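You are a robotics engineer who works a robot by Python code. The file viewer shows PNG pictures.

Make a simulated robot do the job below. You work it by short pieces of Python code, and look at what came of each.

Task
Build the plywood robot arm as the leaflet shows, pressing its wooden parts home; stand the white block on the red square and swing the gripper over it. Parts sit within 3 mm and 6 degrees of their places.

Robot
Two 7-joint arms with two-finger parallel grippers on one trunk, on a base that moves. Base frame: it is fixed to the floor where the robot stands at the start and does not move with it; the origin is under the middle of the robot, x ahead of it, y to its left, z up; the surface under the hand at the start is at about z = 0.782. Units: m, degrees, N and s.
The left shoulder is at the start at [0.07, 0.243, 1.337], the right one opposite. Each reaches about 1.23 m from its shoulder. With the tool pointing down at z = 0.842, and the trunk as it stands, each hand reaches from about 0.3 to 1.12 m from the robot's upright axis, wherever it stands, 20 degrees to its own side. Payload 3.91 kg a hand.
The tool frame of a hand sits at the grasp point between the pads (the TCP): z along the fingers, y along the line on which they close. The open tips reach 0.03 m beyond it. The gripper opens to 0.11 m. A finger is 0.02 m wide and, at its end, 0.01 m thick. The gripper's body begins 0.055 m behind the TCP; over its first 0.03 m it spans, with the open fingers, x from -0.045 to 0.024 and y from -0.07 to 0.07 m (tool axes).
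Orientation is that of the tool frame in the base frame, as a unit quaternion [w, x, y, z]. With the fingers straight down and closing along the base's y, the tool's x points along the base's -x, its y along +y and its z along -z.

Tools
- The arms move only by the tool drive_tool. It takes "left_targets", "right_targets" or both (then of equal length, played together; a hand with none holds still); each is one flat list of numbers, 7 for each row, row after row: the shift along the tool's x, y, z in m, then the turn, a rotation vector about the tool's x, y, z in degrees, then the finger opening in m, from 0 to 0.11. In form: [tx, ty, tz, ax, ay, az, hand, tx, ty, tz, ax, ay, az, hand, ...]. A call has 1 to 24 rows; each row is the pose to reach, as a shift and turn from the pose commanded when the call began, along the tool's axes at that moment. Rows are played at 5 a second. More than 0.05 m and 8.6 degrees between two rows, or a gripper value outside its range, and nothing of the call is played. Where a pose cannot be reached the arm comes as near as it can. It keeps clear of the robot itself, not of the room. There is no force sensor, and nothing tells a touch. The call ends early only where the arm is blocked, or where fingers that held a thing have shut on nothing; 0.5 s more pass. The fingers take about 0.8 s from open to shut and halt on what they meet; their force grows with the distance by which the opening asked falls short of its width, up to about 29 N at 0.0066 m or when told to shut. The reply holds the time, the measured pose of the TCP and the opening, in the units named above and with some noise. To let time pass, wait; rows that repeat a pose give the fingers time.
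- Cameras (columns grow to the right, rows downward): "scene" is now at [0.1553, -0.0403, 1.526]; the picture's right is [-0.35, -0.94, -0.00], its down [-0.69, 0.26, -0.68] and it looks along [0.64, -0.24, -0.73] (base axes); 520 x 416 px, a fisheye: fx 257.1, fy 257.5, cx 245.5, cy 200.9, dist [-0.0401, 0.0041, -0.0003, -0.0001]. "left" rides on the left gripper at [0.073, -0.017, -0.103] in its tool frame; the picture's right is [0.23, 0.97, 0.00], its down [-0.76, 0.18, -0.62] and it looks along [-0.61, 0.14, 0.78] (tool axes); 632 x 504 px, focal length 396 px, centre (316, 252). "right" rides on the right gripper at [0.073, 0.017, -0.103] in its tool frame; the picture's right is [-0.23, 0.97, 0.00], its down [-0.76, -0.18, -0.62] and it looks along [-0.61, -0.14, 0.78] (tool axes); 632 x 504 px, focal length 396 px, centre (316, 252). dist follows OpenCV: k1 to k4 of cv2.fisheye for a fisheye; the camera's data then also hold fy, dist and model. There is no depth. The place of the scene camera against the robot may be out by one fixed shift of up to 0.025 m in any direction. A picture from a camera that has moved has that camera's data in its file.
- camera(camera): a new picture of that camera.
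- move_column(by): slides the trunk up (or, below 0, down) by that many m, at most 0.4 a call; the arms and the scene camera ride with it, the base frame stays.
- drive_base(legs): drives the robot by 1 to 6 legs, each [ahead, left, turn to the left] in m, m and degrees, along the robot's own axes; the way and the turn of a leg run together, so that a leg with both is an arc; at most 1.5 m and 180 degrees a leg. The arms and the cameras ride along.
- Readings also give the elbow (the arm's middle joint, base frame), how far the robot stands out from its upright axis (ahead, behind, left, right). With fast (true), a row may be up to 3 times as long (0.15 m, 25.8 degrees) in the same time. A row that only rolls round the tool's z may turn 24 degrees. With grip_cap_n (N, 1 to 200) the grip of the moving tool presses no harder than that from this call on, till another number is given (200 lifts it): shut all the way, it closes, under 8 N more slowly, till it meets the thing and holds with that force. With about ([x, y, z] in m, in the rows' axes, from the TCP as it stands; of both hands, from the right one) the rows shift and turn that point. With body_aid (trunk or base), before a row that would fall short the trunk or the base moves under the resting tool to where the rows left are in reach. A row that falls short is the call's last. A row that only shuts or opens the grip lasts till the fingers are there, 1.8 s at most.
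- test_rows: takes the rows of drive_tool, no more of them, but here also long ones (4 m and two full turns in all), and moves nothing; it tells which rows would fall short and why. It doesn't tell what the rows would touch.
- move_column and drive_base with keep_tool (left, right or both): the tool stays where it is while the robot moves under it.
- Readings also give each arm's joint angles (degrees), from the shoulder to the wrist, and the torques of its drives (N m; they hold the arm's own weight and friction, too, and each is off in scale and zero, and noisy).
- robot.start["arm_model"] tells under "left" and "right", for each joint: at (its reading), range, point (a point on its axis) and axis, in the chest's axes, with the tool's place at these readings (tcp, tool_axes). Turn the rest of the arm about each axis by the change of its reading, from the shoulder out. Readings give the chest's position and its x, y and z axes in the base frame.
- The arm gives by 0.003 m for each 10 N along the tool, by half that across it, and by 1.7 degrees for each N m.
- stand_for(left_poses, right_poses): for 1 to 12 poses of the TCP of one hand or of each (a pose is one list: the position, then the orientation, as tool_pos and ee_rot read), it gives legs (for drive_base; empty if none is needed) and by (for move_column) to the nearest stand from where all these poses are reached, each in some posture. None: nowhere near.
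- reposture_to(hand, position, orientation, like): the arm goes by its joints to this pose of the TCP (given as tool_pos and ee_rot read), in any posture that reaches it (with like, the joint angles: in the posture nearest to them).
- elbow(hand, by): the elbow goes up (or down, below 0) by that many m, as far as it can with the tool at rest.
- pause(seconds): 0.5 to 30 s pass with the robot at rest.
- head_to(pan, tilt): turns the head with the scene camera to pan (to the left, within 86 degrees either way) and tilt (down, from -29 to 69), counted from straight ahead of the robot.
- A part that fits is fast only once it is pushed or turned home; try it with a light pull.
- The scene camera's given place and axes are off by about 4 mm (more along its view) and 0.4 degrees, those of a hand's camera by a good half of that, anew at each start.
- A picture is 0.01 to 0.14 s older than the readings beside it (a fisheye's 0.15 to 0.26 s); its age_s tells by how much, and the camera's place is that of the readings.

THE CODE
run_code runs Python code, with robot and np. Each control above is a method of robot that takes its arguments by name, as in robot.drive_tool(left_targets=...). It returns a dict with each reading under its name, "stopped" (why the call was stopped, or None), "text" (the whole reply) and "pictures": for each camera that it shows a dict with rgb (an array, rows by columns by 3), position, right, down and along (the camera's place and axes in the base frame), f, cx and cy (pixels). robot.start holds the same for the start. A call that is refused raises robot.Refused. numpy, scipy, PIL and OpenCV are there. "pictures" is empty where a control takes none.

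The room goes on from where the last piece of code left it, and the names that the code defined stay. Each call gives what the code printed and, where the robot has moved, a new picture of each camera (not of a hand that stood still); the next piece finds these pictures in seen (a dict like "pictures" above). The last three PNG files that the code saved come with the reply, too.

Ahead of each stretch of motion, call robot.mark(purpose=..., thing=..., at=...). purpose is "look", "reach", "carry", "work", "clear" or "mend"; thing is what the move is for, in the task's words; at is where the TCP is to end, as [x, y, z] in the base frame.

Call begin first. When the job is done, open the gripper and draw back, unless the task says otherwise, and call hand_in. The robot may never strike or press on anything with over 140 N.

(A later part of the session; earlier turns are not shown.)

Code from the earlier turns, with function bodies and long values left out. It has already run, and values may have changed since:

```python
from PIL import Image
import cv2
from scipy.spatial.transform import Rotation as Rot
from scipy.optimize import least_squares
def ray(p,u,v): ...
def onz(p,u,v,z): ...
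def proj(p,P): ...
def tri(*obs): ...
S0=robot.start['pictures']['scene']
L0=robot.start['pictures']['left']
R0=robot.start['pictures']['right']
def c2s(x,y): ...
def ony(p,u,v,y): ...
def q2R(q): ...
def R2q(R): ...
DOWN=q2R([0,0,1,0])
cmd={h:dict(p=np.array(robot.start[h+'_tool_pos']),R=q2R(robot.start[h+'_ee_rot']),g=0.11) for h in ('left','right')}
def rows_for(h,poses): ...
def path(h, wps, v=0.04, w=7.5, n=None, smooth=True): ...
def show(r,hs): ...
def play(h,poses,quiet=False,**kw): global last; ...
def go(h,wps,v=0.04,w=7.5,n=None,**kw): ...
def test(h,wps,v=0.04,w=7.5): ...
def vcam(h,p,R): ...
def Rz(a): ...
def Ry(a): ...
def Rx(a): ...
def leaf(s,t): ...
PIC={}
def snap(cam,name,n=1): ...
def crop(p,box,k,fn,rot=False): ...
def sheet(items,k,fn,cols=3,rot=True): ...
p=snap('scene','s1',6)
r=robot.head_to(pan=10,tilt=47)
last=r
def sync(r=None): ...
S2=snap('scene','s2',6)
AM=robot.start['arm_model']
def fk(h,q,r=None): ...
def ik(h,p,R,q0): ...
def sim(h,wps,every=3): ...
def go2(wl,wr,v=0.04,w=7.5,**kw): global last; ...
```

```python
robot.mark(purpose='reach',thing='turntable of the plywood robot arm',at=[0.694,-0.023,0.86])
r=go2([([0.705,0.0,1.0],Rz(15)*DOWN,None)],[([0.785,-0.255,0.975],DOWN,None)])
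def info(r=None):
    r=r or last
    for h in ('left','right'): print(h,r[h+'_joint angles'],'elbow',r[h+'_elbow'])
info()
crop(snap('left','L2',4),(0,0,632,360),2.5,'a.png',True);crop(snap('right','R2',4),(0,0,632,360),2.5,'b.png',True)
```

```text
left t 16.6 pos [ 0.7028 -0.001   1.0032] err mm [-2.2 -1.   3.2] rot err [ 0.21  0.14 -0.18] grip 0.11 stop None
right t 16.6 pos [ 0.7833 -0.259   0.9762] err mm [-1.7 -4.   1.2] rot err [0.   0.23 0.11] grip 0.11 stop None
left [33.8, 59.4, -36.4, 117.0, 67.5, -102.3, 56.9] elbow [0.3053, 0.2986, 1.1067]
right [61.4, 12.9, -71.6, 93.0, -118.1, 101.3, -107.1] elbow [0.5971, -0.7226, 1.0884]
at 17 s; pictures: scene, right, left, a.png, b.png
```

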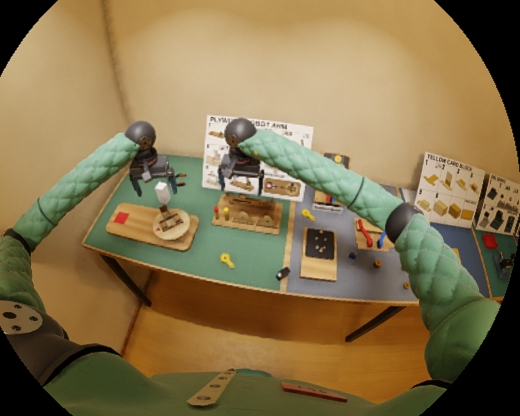

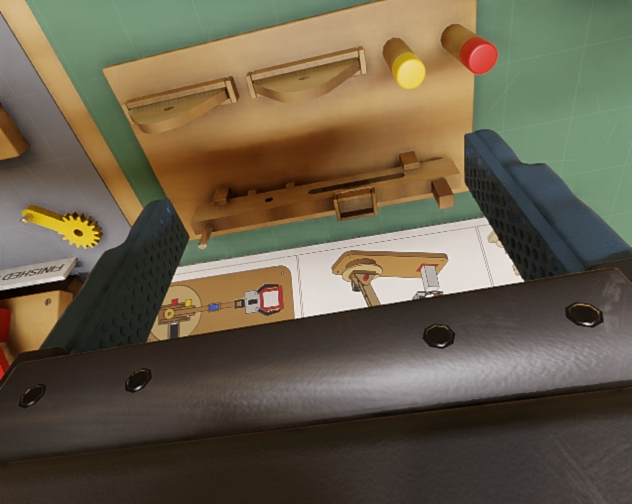

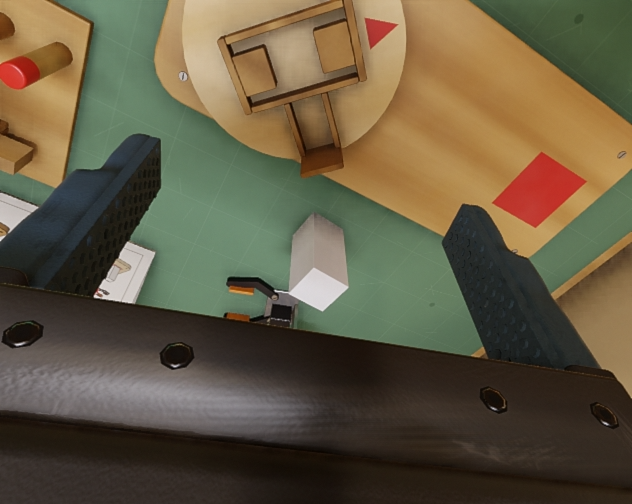

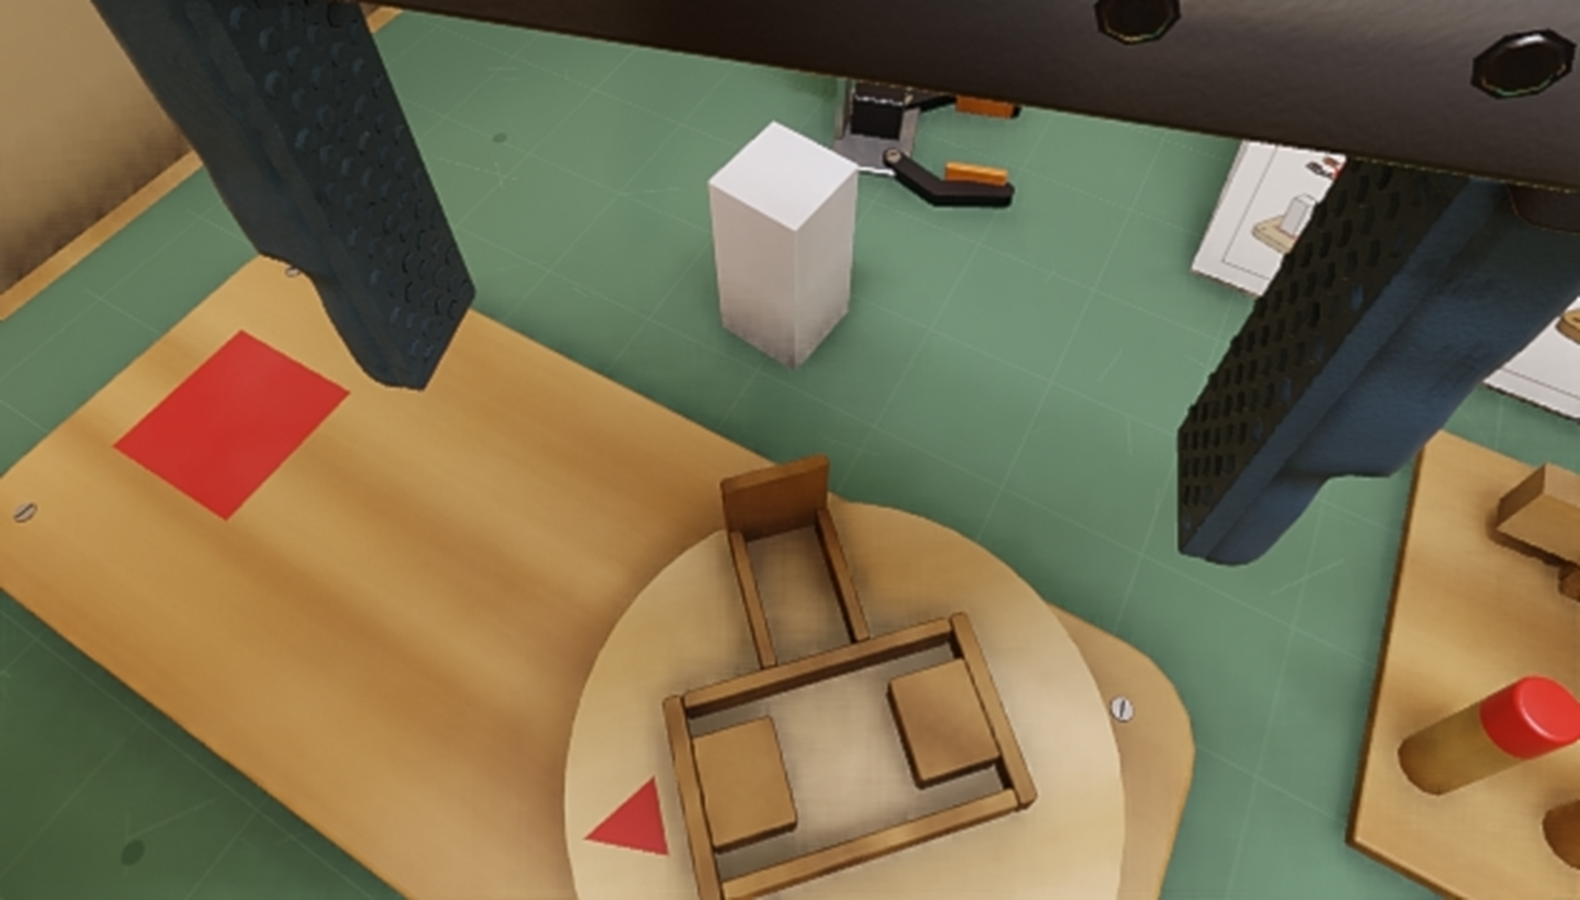

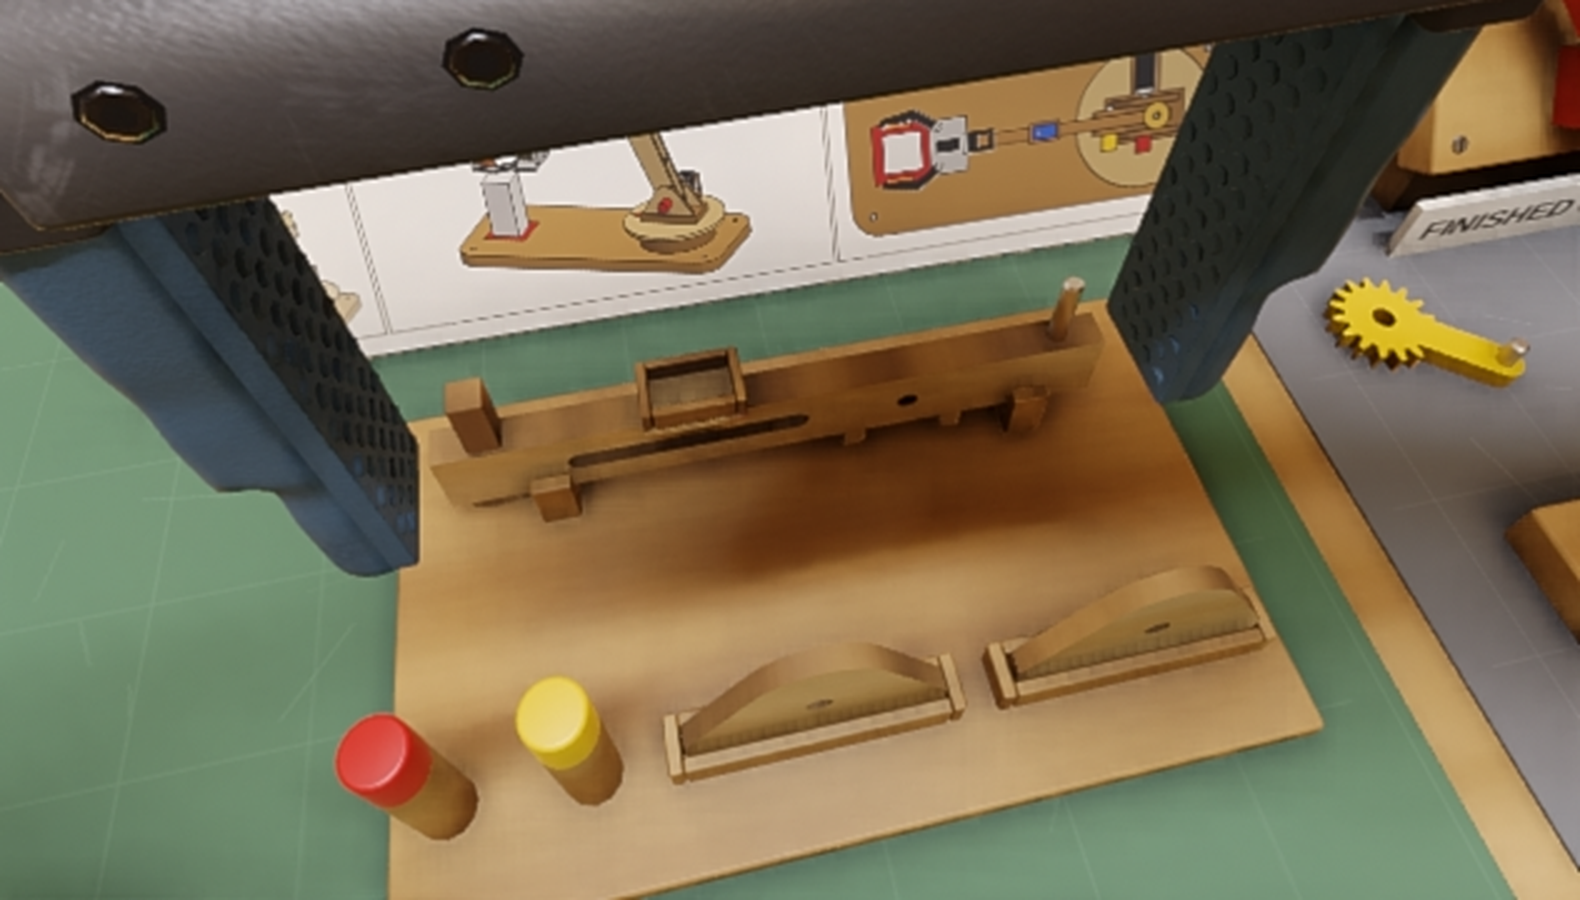

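```python
print(last['text'])
S3=snap('scene','s3',6)
crop(S3,(0,0,260,416),4,'a.png')
for uv in [(143,305),(133,335),(122,366)]: print(uv,onz(S3,*uv,0))
def rc(x,y,k=2.5,W=632,H=360): return W-(x+.5)/k-.5, H-(y+.5)/k-.5
L2=PIC['L2'];R2=PIC['R2']
for z in (.82,.83,.84):
  c=np.array([onz(L2,*rc(*a),z) for a in [(662,701),(965,613),(1036,803)]]);print(z,c,np.linalg.norm(np.diff(c,axis=0),axis=1),(c[0]+c[2])/2,np.degrees(np.arctan2(*(c[0]-c[1])[[1,0]]))-90)
print(tri((L2,*rc(1535,708)),(R2,*rc(378,757))))
```

```text
t: 16.6
left_tool_pos: [0.7028, -0.001, 1.0032]
left_ee_rot: [-0.001, -0.129, 0.992, 0.002]
left_grip_width: 0.11
left_joint angles: [33.8, 59.4, -36.4, 117.0, 67.5, -102.3, 56.9]
left_joint torques: [28.13, 25.56, 13.03, 3.72, -0.15, 0.18, -0.41]
left_elbow: [0.3053, 0.2986, 1.1067]
right_tool_pos: [0.7833, -0.259, 0.9762]
right_ee_rot: [-0.002, -0.001, 1.0, 0.0]
right_grip_width: 0.11
right_joint angles: [61.4, 12.9, -71.6, 93.0, -118.1, 101.3, -107.1]
right_joint torques: [58.45, -3.41, 17.23, 7.43, -0.03, 0.05, 0.27]
right_elbow: [0.5971, -0.7226, 1.0884]
left joints allow a turn about the tool's z of: [230.0, -120.0]
right joints allow a turn about the tool's z of: [290.0, -70.0]
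trunk travel left (down, up): [-0.781, 0.159]
robot x, y, heading: [0.0496, -0.398, 0.2]
stands out: [0.789, 0.27, 0.8, 0.408]
chest position: [0.0642, -0.3935, 1.3359]
chest axes: [[0.9999, 0.006, -0.009], [-0.0061, 1.0, -0.0035], [0.009, 0.0036, 1.0]]
head pan, tilt: [9.9, 47.0]
(143, 305) [0.5725 0.3582 0.    ]
(133, 335) [0.3528 0.3554 0.    ]
(122, 366) [0.1248 0.3626 0.    ]
0.82 [[ 0.6873  0.032   0.82  ]
 [ 0.7486 -0.0324  0.82  ]
 [ 0.7113 -0.0668  0.82  ]] [0.089  0.0508] [ 0.6993 -0.0174  0.82  ] 43.616360590575454
0.83 [[ 0.6855  0.0296  0.83  ]
 [ 0.7447 -0.0325  0.83  ]
 [ 0.7086 -0.0657  0.83  ]] [0.0858 0.049 ] [ 0.6971 -0.018   0.83  ] 43.616360590575425
0.84 [[ 0.6837  0.0273  0.84  ]
 [ 0.7408 -0.0326  0.84  ]
 [ 0.706  -0.0646  0.84  ]] [0.0827 0.0472] [ 0.6949 -0.0186  0.84  ] 43.616360590575454
(array([ 0.7808, -0.1673,  0.844 ]), [2.44, 2.44])
at 17 s; pictures: a.png
```

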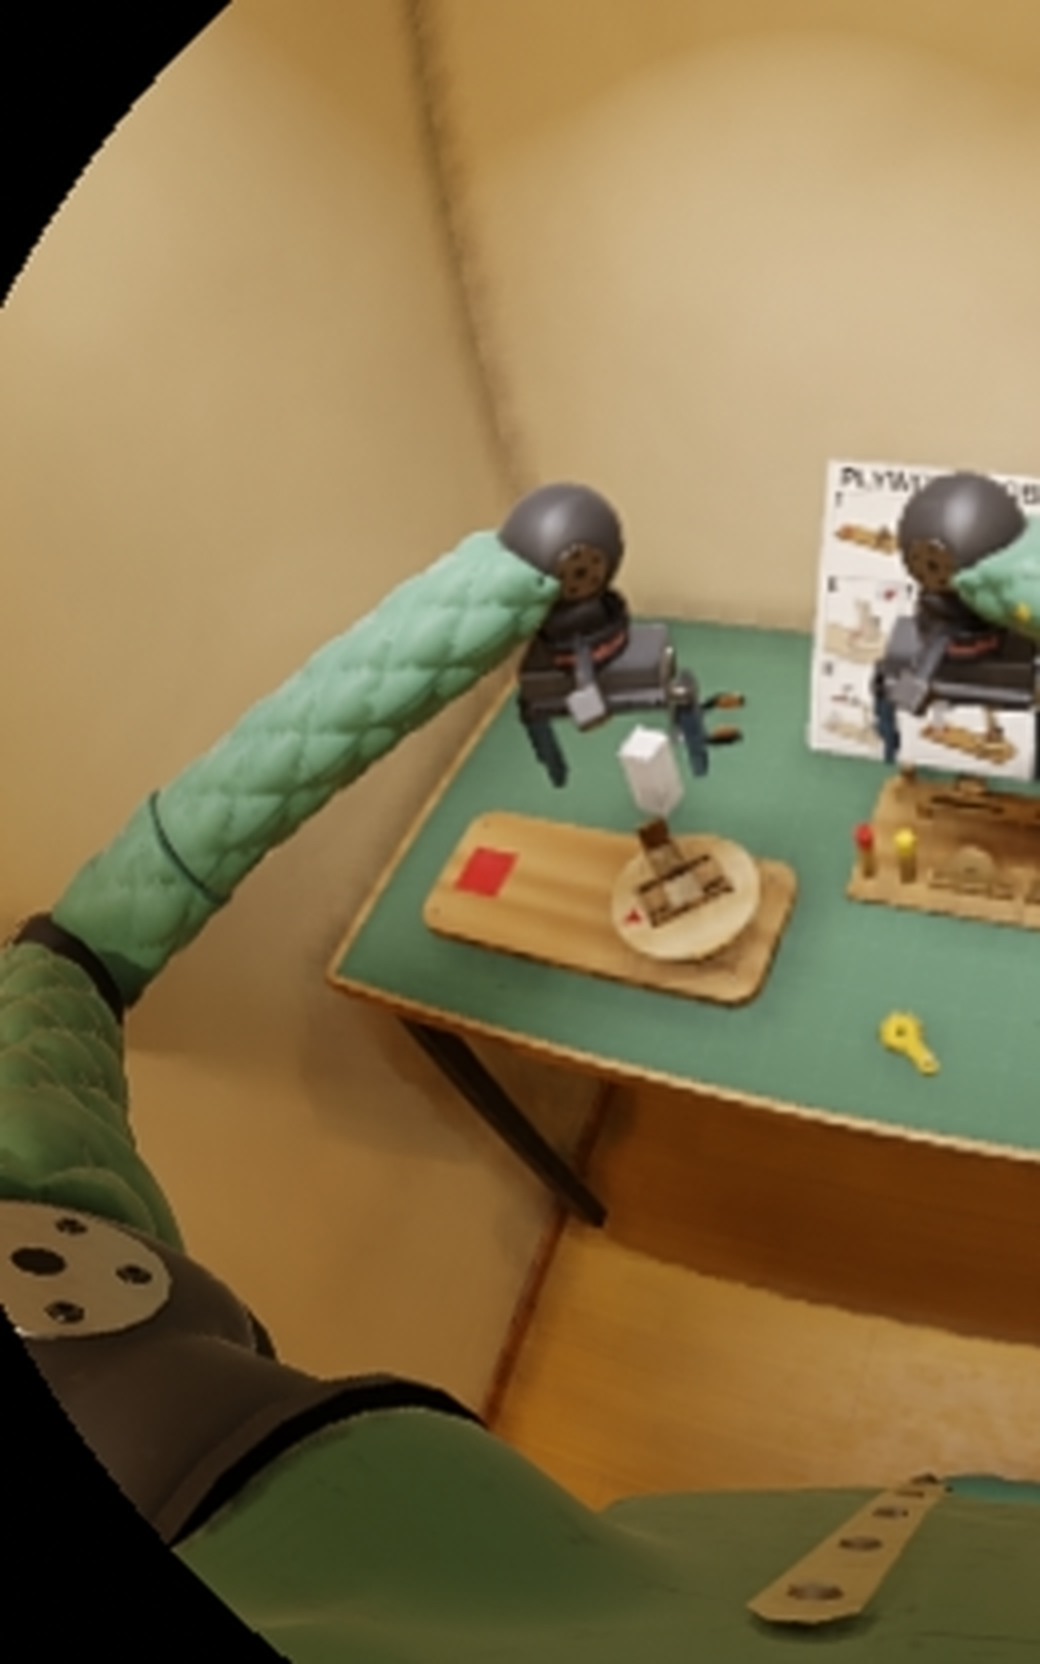

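```python
for uv in [(154,272),(137,320),(124.5,355)]: print(uv,onz(S3,*uv,0))
robot.mark(purpose='reach',thing='turntable of the plywood robot arm',at=[0.697,-0.018,0.86])
r=robot.drive_base(legs=[[0.035,-0.135,28]],keep_tool='both');last=r
print(r['text']);sync()
crop(snap('left','L3',4),(0,0,632,360),2.5,'a.png',True);snap('right','R3',4);
```

```text
(154, 272) [0.8257 0.3679 0.    ]
(137, 320) [0.4597 0.3628 0.    ]
(124.5, 355) [0.2025 0.3686 0.    ]
t: 21.0
left_tool_pos: [0.7038, -0.0005, 1.0034]
left_ee_rot: [-0.002, -0.128, 0.992, 0.0]
left_grip_width: 0.11
left_joint angles: [49.2, 35.9, -49.8, 104.5, 60.4, -108.6, 38.4]
left_joint torques: [40.39, 10.93, 11.86, 5.05, -0.26, 0.14, -0.51]
left_elbow: [0.2418, 0.1551, 1.0582]
right_tool_pos: [0.7844, -0.2616, 0.976]
right_ee_rot: [0.0, 0.003, 1.0, 0.002]
right_grip_width: 0.11
right_joint angles: [54.6, 34.1, -63.7, 108.8, -116.8, 102.3, -86.7]
right_joint torques: [52.68, 4.11, 17.46, 8.4, 0.07, 0.4, 0.19]
right_elbow: [0.77, -0.7578, 1.0766]
trunk travel left (down, up): [-0.781, 0.159]
robot x, y, heading: [0.1127, -0.5185, 28.3]
stands out: [0.826, 0.27, 0.635, 0.609]
chest position: [0.1299, -0.5133, 1.3349]
chest axes: [[0.8808, 0.4733, -0.0101], [-0.4733, 0.8809, -0.0001], [0.0089, 0.0049, 0.9999]]
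head pan, tilt: [9.9, 47.0]
at 21 s; pictures: scene, a.png
```

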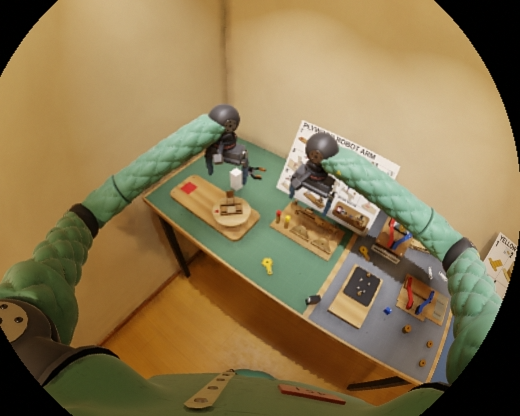

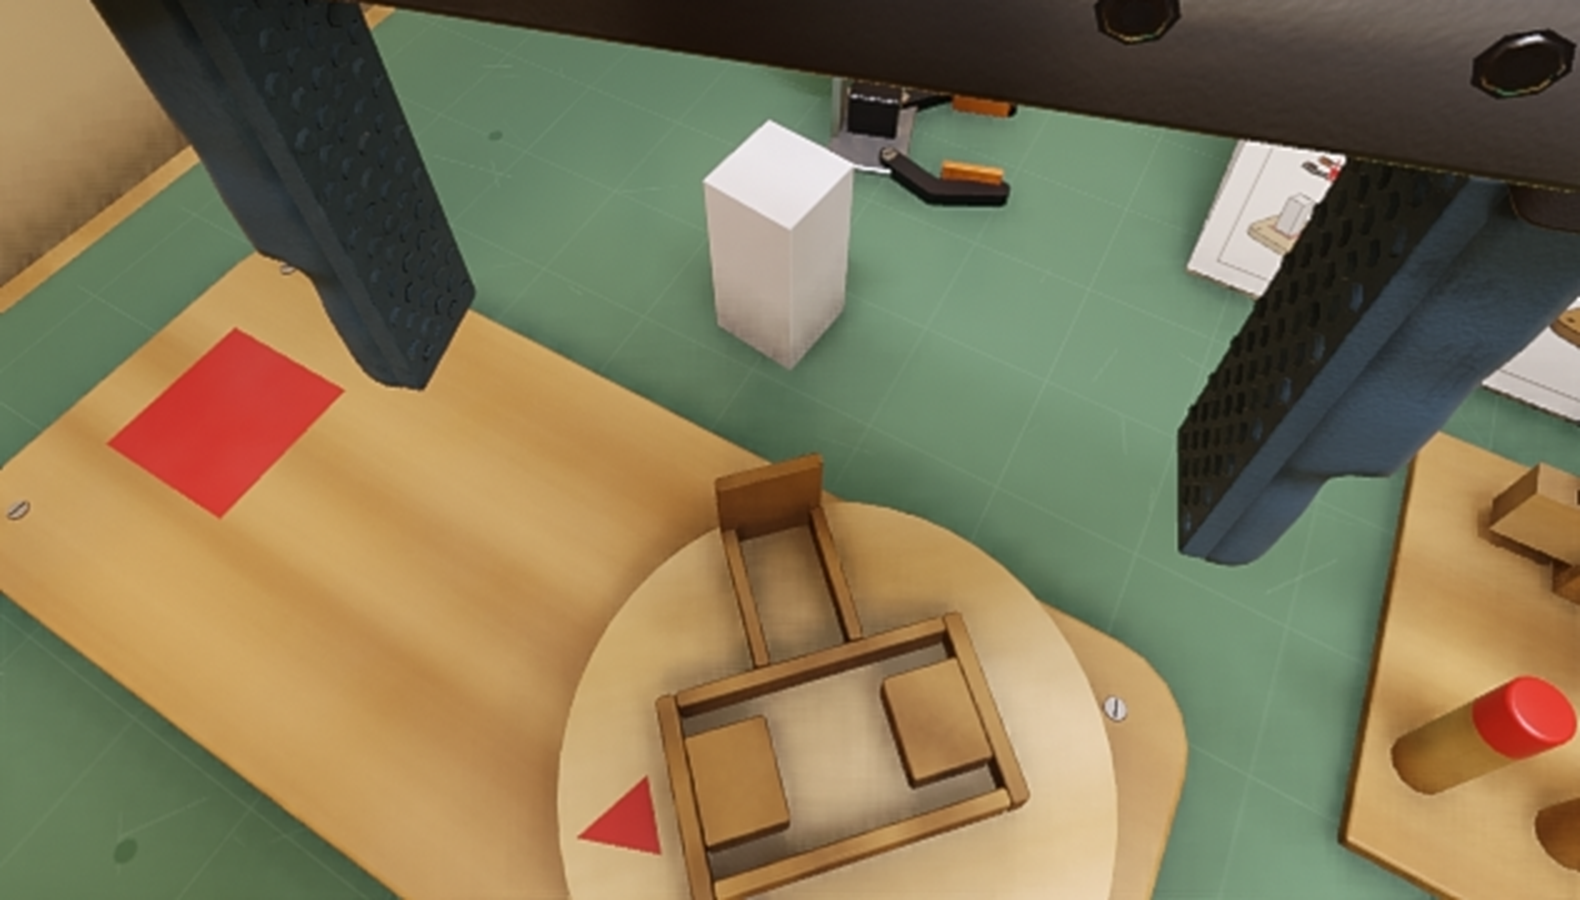

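```python
L3=PIC['L3']
print(onz(L3,*rc(1115,708),.80),onz(L2,*rc(1122,709),.80),onz(L3,*rc(18,510),.80),onz(L2,*rc(25,512),.80))
f=lambda x,y:(380-(x-700+.5)/8.75-.5,80-(y+.5)/8.75-.5)
sv=np.array([onz(R0,*f(*a),.823) for a in [(1112,80),(1277,203),(1068,528),(905,398)]]);print(sv,sv.mean(0),np.linalg.norm(np.diff(sv,axis=0),axis=1))
d=(sv[0]+sv[1]-sv[2]-sv[3]);ya=np.degrees(np.arctan2(d[1],d[0]));print(ya)
r=go2([([0.697,-0.018,0.91],Rz(43.6)*DOWN,None)],[([0.583,-0.432,0.895],Rz(ya)*DOWN,0.06)])
info()
crop(snap('left','L4',4),(0,0,632,360),2.5,'a.png',True);crop(snap('right','R4',4),(0,0,632,360),2.5,'b.png',True)
```

```text
[ 0.7522 -0.0822  0.8   ] [ 0.7517 -0.083   0.8   ] [0.6432 0.2556 0.8   ] [0.6425 0.255  0.8   ]
[[ 0.602  -0.4381  0.823 ]
 [ 0.588  -0.4509  0.823 ]
 [ 0.5665 -0.4269  0.823 ]
 [ 0.5799 -0.4145  0.823 ]] [ 0.5841 -0.4326  0.823 ] [0.019  0.0323 0.0182]
-47.55567265383905
left t 23.6 pos [ 0.6937 -0.0178  0.9094] err mm [-3.3  0.2 -0.6] rot err [ 0.04 -0.11 -0.06] grip 0.11 stop None
right t 23.6 pos [ 0.5822 -0.4316  0.8958] err mm [-0.8  0.4  0.8] rot err [0.05 0.1  0.17] grip 0.06 stop None
left [44.3, 36.0, -53.7, 102.6, 55.5, -101.2, 66.6] elbow [0.2202, 0.1418, 1.0281]
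right [32.9, 46.9, -64.2, 136.1, -129.9, 101.0, -28.3] elbow [0.6712, -0.9225, 1.0153]
at 24 s; pictures: scene, right, left, a.png, b.png
```

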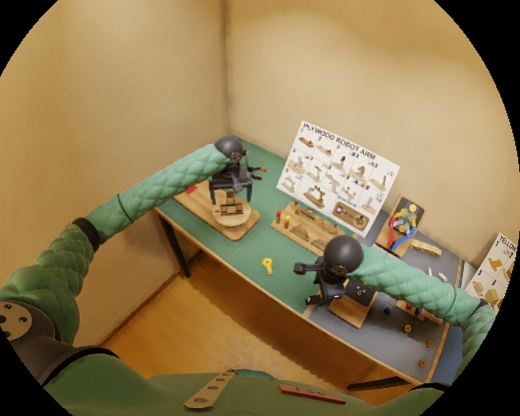

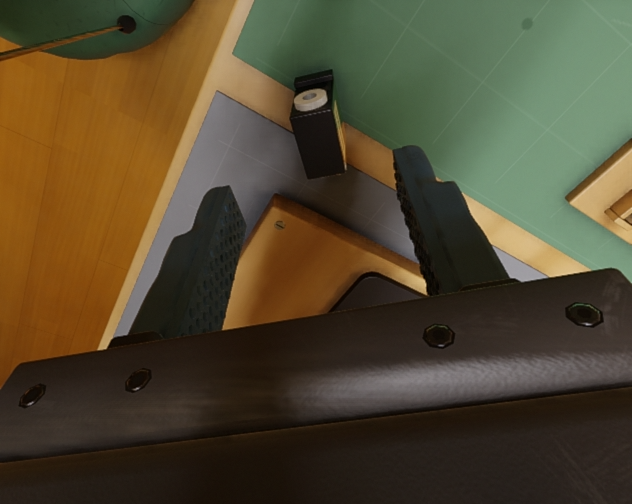

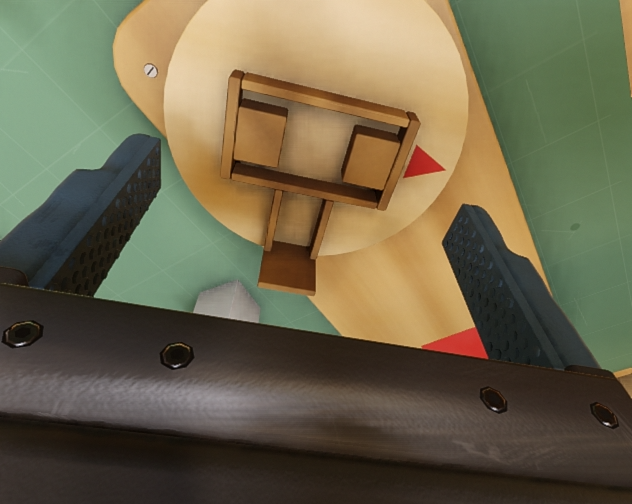

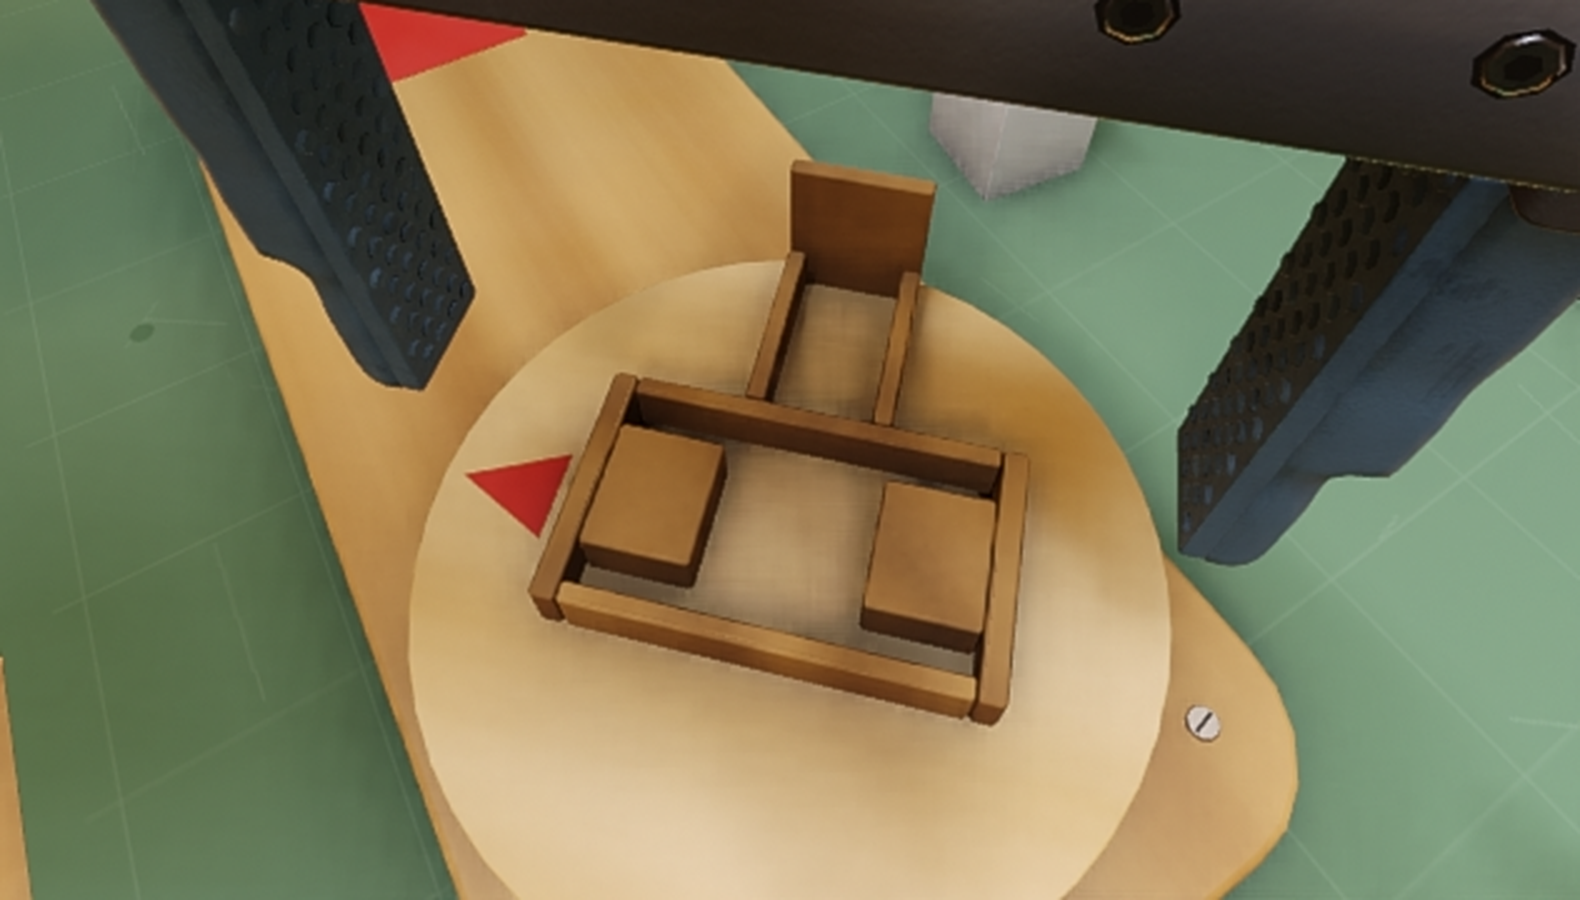

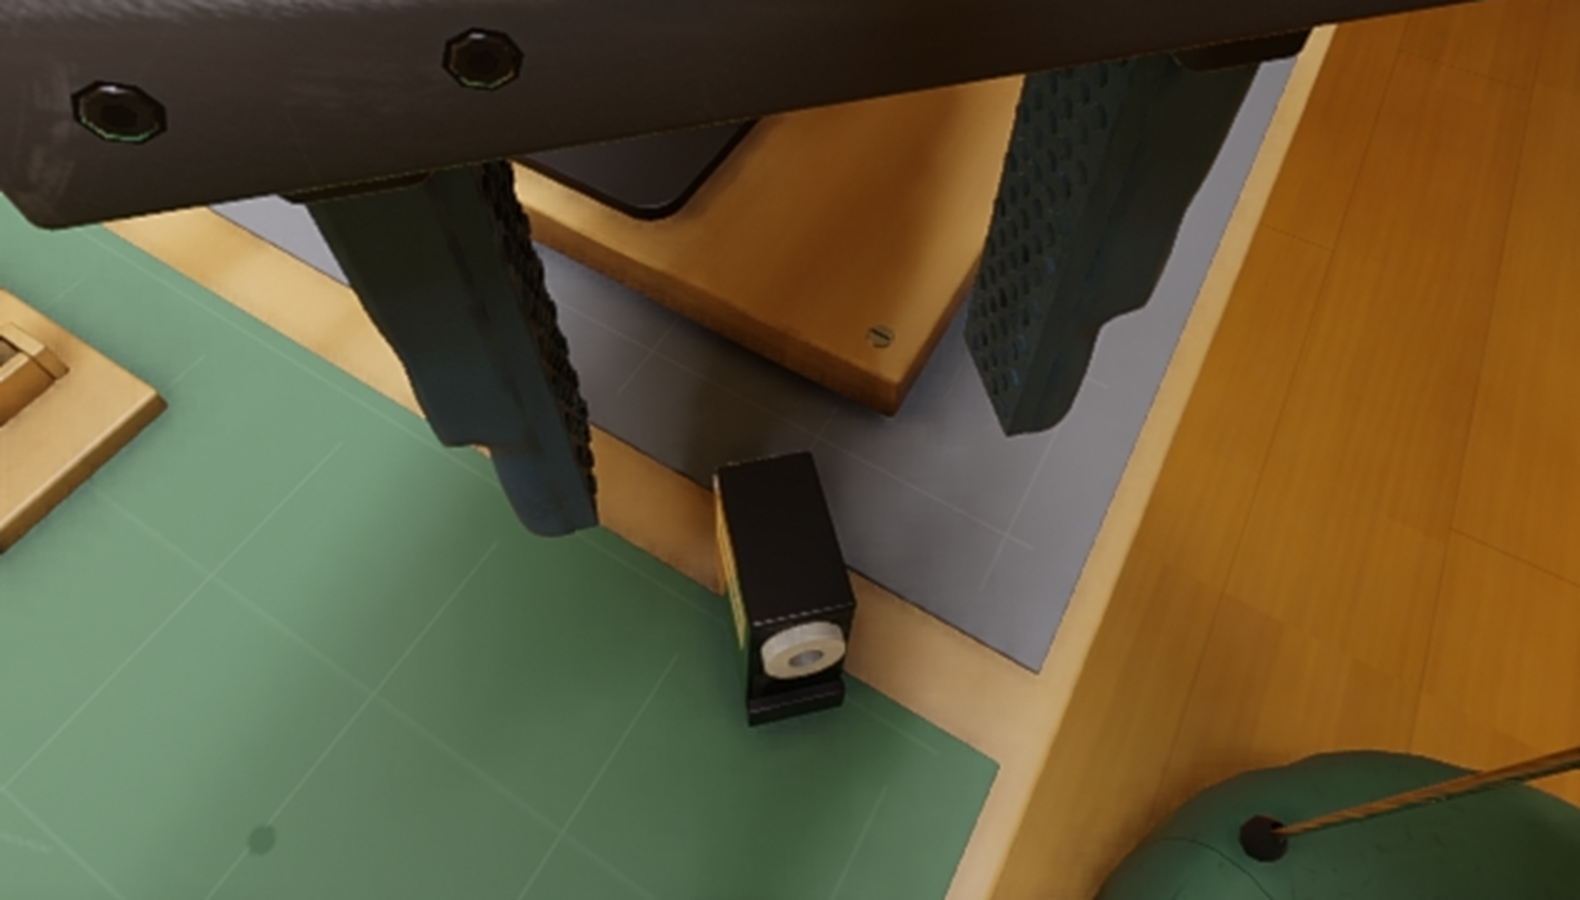

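```python
def rc(x,y,k=2.5,W=632,H=360): return W-(x+.5)/k, H-(y+.5)/k
L4=PIC['L4'];R4=PIC['R4']
OBS={}
def add(n,**kw):
    for k,v in kw.items(): OBS.setdefault(n,{})[k]=rc(*v)
add('arrT',L3=(577,838),L4=(466,475),L2=(584,839));add('arrF',L3=(647,776),L4=(573,455),L2=(654,777));add('arrN',L3=(661,856),L4=(539,539),L2=(668,857))
add('screwRB',L3=(1115,708),L4=(1203,722),L2=(1122,709));add('redFR',L3=(344,391),L4=(529,34),L2=(351,393));add('redNR',L3=(220,518),L4=(393,82),L2=(226,520))
add('blkB',L3=(790,369),L4=(988,201));add('frFL',L3=(655,700),L4=(617,373));add('frFR',L3=(958,613),L4=(1029,456));add('frNR',L3=(1029,795),L4=(1007,709))
add('bwL',L3=(715,480),L4=(792,160));add('bwR',L3=(821,454),L4=(937,183));add('bl1',L3=(765,716),L4=(726,447));add('bl2',L3=(790,822),L4=(693,567));add('br1',L3=(884,680),L4=(886,482));add('br2',L3=(915,781),L4=(864,608))
for n,o in OBS.items(): print(n,*tri(*[(PIC[k],*v) for k,v in o.items()]))
f=lambda x,y:(380-(x-700+.5)/8.75,80-(y+.5)/8.75)
for a,b in zip([(1112,80),(1277,203),(1068,528),(905,398),(868,500),(1030,637)],[(717,467),(811,451),(856,604),(751,627),(749,727),(843,705)]): print(*tri((R0,*f(*a)),(R4,*rc(*b))))
def zoom(p,c,half=30,k=12,gam=1.0,pts=None,segs=None):
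    # un-rotated crop about c with ticks in picture coordinates
    x0,y0=int(c[0]-half),int(c[1]-half);n=2*half
    a=np.array(Image.fromarray(p['rgb']).crop((x0,y0,x0+n,y0+n)).resize((n*k,n*k),Image.BICUBIC))
    a=(255*(a/255.)**gam).astype(np.uint8).copy()
    st=10 if half<=50 else 20
    for t in range(n):
        if (x0+t)%st==0: cv2.line(a,(t*k,0),(t*k,8),(0,255,255),1);cv2.putText(a,str(x0+t),(t*k+2,20),0,.4,(0,255,255),1)
        if (y0+t)%st==0: cv2.line(a,(0,t*k),(8,t*k),(0,255,255),1);cv2.putText(a,str(y0+t),(10,t*k+4),0,.4,(0,255,255),1)
    T=lambda q:(int(round((q[0]-x0)*k)),int(round((q[1]-y0)*k)))
    if pts is not None:
        for q in pts: cv2.drawMarker(a,T(q),(0,255,255),cv2.MARKER_CROSS,9,1)
    if segs is not None:
        for q0,q1 in segs: cv2.line(a,T(q0),T(q1),(0,255,255),1,cv2.LINE_AA)
    return a
def tile(ims,fn,cols=3):
    h=max(i.shape[0] for i in ims);w=max(i.shape[1] for i in ims);W=np.zeros((h*((len(ims)+cols-1)//cols),w*min(cols,len(ims)),3),np.uint8)
    for i,a in enumerate(ims): W[h*(i//cols):h*(i//cols)+a.shape[0],w*(i%cols):w*(i%cols)+a.shape[1]]=a
    Image.fromarray(W).save(fn)
def fingersegs(h,g):
    c=vcam(h,np.zeros(3),Rot.identity());S=[]
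    for s in (-1,1):
        q=proj(c,[[.01,s*g/2,-.02],[.01,s*g/2,.03],[-.01,s*g/2,.03],[-.01,s*g/2,-.02],[.01,s*g/2,0],[-.01,s*g/2,0]])
        S+=[(q[0],q[1]),(q[1],q[2]),(q[2],q[3]),(q[4],q[5])]
    return S
tile([zoom(PIC['leafL'],(160,235),50,5,.6,segs=fingersegs('right',.11)),zoom(PIC['leafL'],(490,165),50,5,.6,segs=fingersegs('right',.11)),zoom(L4,(130,170),50,5,.6,segs=fingersegs('left',.11)),zoom(R4,(220,220),50,5,.6,segs=fingersegs('right',.06)),zoom(R4,(420,180),50,5,.6,segs=fingersegs('right',.06)),zoom(L4,(480,240),50,5,.6,segs=fingersegs('left',.11))],'a.png')
```

```text
arrT [0.6496 0.0282 0.8375] [0.44, 0.01, 0.45]
arrF [0.6688 0.0208 0.8373] [0.37, 0.16, 0.51]
arrN [0.6559 0.0086 0.8368] [0.38, 0.14, 0.52]
screwRB [ 0.751  -0.0818  0.8032] [0.48, 0.14, 0.48]
redFR [0.7269 0.1902 0.8042] [0.37, 0.51, 0.58]
redNR [0.675  0.1928 0.8029] [2.86, 6.48, 3.64]
blkB [0.8206 0.0612 0.7843] [0.33, 0.33]
frFL [0.6831 0.0264 0.8478] [0.05, 0.05]
frFR [ 0.7384 -0.0318  0.8481] [0.21, 0.21]
frNR [ 0.7075 -0.0628  0.8429] [0.07, 0.07]
bwL [0.7309 0.036  0.8728] [0.36, 0.36]
bwR [0.7505 0.0151 0.873 ] [0.02, 0.02]
bl1 [0.6926 0.0006 0.8479] [0.0, 0.0]
bl2 [ 0.6758 -0.0154  0.8459] [0.37, 0.37]
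br1 [ 0.7136 -0.0216  0.848 ] [0.31, 0.31]
br2 [ 0.6968 -0.0376  0.8463] [0.04, 0.04]
[ 0.6016 -0.4378  0.8252] [0.3, 0.3]
[ 0.5881 -0.4506  0.8233] [0.32, 0.32]
[ 0.566  -0.4266  0.8275] [0.25, 0.25]
[ 0.5796 -0.4144  0.827 ] [0.02, 0.02]
[ 0.5778 -0.4075  0.7908] [0.59, 0.59]
[ 0.5636 -0.4207  0.7889] [0.29, 0.29]
at 24 s; pictures: a.png
```

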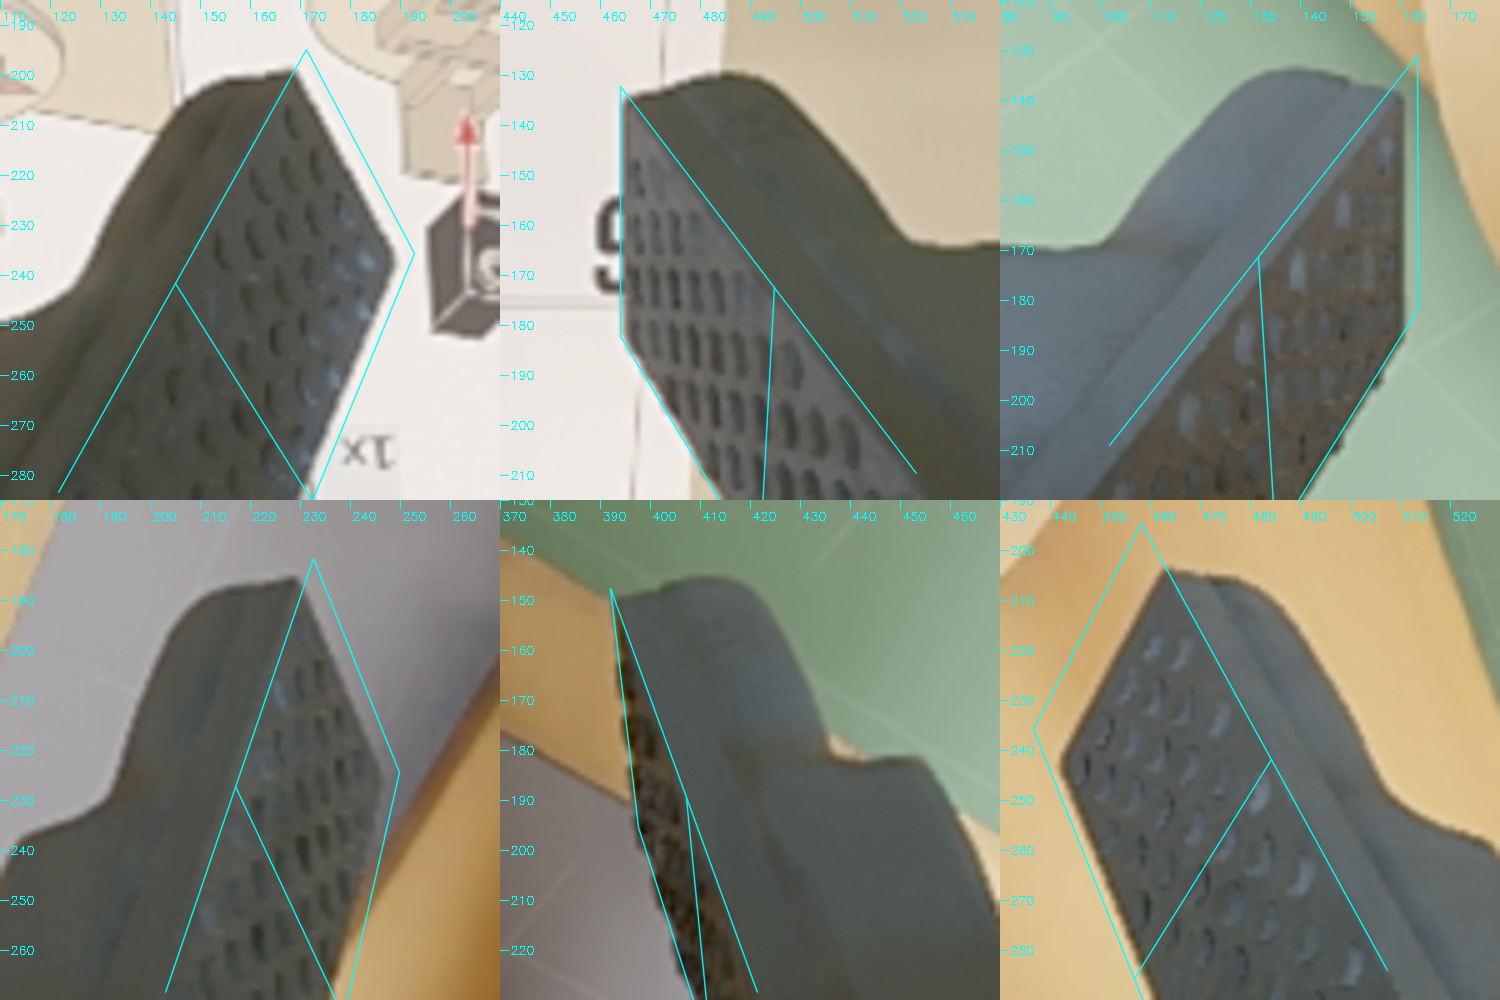

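```python
def camR(p): return Rot.from_matrix(np.array([p['right'],p['down'],p['along']]).T)
def mount(h,p,r):
    R=q2R(r[h+'_ee_rot']).inv();return R.apply(p['position']-np.array(r[h+'_tool_pos'])),np.degrees((R*camR(p)).as_rotvec())
for h,p,r in [('left',L0,robot.start),('left',L4,last),('left',seen['left'],last),('right',R0,robot.start),('right',R4,last)]: print(h,*mount(h,p,r))
print(mount('left',PIC['L1'],{'left_tool_pos':[0.8861, 0.0286, 1.012],'left_ee_rot':[-0.001, -0.003, 1.0, 0.001]}))
print(mount('left',PIC['L2'],{'left_tool_pos':[0.7028, -0.001, 1.0032],'left_ee_rot':[-0.001, -0.129, 0.992, 0.002]}))
print(mount('left',PIC['L3'],{'left_tool_pos':[0.7038, -0.0005, 1.0034],'left_ee_rot':[-0.002, -0.128, 0.992, 0.0]}))
print(mount('right',PIC['leafL'],{'right_tool_pos':[0.8847, -0.2054, 1.0475],'right_ee_rot':[0.276, -0.132, 0.952, 0.0]}))
print(mount('right',PIC['leafL2'],{'right_tool_pos':[0.8858, -0.1966, 1.0471],'right_ee_rot':[0.276, -0.137, 0.951, 0.0]}))
print(mount('right',PIC['R2'],{'right_tool_pos':[0.7833, -0.259, 0.9762],'right_ee_rot':[-0.002, -0.001, 1.0, 0.0]}))
print(mount('right',PIC['R3'],{'right_tool_pos':[0.7844, -0.2616, 0.976],'right_ee_rot':[0.0, 0.003, 1.0, 0.002]}))
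print(last['pictures'].keys(),last['right_grip_width'])
```

```text
left [ 0.0729 -0.0157 -0.1027] [-32.4315 -25.7379  73.7251]
left [ 0.0727 -0.0177 -0.1037] [-32.5223 -25.8384  73.6563]
left [ 0.0727 -0.0177 -0.1037] [-32.5223 -25.8384  73.6563]
right [ 0.0731  0.0168 -0.1035] [-27.3679 -34.357   98.7192]
right [ 0.0723  0.0164 -0.1018] [-27.4849 -34.5264  98.6884]
(array([ 0.074 , -0.0162, -0.1036]), array([-32.4009, -25.8345,  73.7122]))
(array([ 0.0735, -0.0154, -0.1028]), array([-32.4869, -25.9544,  73.739 ]))
(array([ 0.0729, -0.0171, -0.1021]), array([-32.5895, -25.8351,  73.6628]))
(array([ 0.0744,  0.0177, -0.1032]), array([-27.3724, -34.3649,  98.75  ]))
(array([ 0.0734,  0.0158, -0.1038]), array([-27.3163, -34.4503,  98.8632]))
(array([ 0.0737,  0.0162, -0.1   ]), array([-27.411 , -34.5362,  98.7989]))
(array([ 0.0753,  0.0173, -0.1015]), array([-27.4702, -34.4317,  98.7395]))
dict_keys([]) 0.06
at 24 s; pictures: none, as the robot has not moved
```

```python
MN={'left':(np.array([.073,-.0168,-.1028]),Rot.from_rotvec(np.radians([-32.486,-25.84,73.70]))),'right':(np.array([.073,.0168,-.1028]),Rot.from_rotvec(np.radians([-27.40,-34.44,98.76])))}
FO={'right':[(1,-.055,169.0,199.0),(-1,-.055,189.2,237.6),(1,.055,464.6,134.6),(-1,.055,464.6,183.6),(1,-.03,229.6,185.4),(-1,-.03,247.2,226.6),(1,.03,393.0,149.6)],
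    'left':[(1,-.055,160.4,138.4),(-1,-.055,160.6,188.2),(1,.055,463.0,203.8),(-1,.055,442.0,243.0)]}
def mk(pos,R,p=None):
    M=R.as_matrix();c=dict(p or dict(f=396.4,cx=316,cy=252));c.update(position=np.array(pos),right=M[:,0],down=M[:,1],along=M[:,2]);return c
def adj(p,d):
    R=camR(p);return mk(p['position']+R.apply(np.array(d[:3])/1000),R*Rot.from_rotvec(np.radians(d[3:6])),p)
names=[n for n in OBS if n not in('redNR','frNR')]
def resid(x,pr=False):
    D={'left':x[:6],'right':x[6:12]};tz,hw,dy=x[12:15];out=[]
    for h in D:
        c=adj(mk(*MN[h]),D[h])
        for s,y,u,v in FO[h]: out+=list((proj(c,[s*hw/1000,y+np.sign(y)*dy/1000,tz/1000])[0]-[u,v])/.4)
    if pr: print(np.round(np.array(out)*.4,2))
    for h in D: out+=list(D[h][:3]/1.6)+list(D[h][3:]/.15)
    out+=[(tz-30)/.5,(hw-10)/.3,dy/.3]
    cs={}
    for i,k in enumerate(('L3','L4')):
        e=x[15+6*i:21+6*i];cs[k]=adj(adj(PIC[k],D['left']),e);out+=list(e[:3]/.6)+list(e[3:]/.06)
    for i,n in enumerate(names):
        for k in cs: out+=list((proj(cs[k],x[27+3*i:30+3*i]/1000)[0]-OBS[n][k])/.6)
    return np.array(out)
x0=np.r_[np.zeros(12),30,10,0,np.zeros(12),np.concatenate([tri(*[(PIC[k],*OBS[n][k]) for k in('L3','L4')])[0]*1000 for n in names])]
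s=least_squares(resid,x0);resid(s.x,True);sd=np.sqrt(np.diag(np.linalg.inv(s.jac.T@s.jac)))
print(s.x[:27].round(2));print(sd[:15].round(2))
for i,n in enumerate(names): print(n,s.x[27+3*i:30+3*i].round(1))
DM={'left':s.x[:6].copy(),'right':s.x[6:12].copy()}
```

```text
[-0.1   0.27  0.2  -0.25  0.26 -0.33 -0.35  0.22 -0.4  -0.52  0.56  0.31  0.2   0.06  0.22 -0.36  0.18 -0.1  -0.27 -0.05 -0.45  0.63]
[ 0.49 -2.94  2.45  0.04  0.04 -0.04  0.39 -0.44 -0.6   0.04  0.04  0.09 29.65  9.7   0.64 -0.17 -0.03 -0.14 -0.01 -0.02 -0.01  0.09  0.08  0.18  0.    0.02
  0.01]
[0.42 0.46 0.55 0.14 0.14 0.07 0.39 0.47 0.6  0.14 0.13 0.07 0.46 0.06 0.16]
arrT [648.7  28.3 833. ]
arrF [668.   21.  832.7]
arrN [655.1   8.7 832.3]
screwRB [751.3 -82.  796.7]
redFR [726.3 191.5 799. ]
blkB [819.7  61.2 780.1]
frFL [682.1  26.3 843.7]
frFR [737.4 -32.  844.2]
bwL [729.8  36.  868.7]
bwR [749.6  15.1 869. ]
bl1 [691.6   0.4 843.9]
bl2 [674.9 -15.7 842.1]
br1 [712.5 -21.7 843.9]
br2 [695.8 -37.8 842.4]
at 24 s; pictures: none, as the robot has not moved
```

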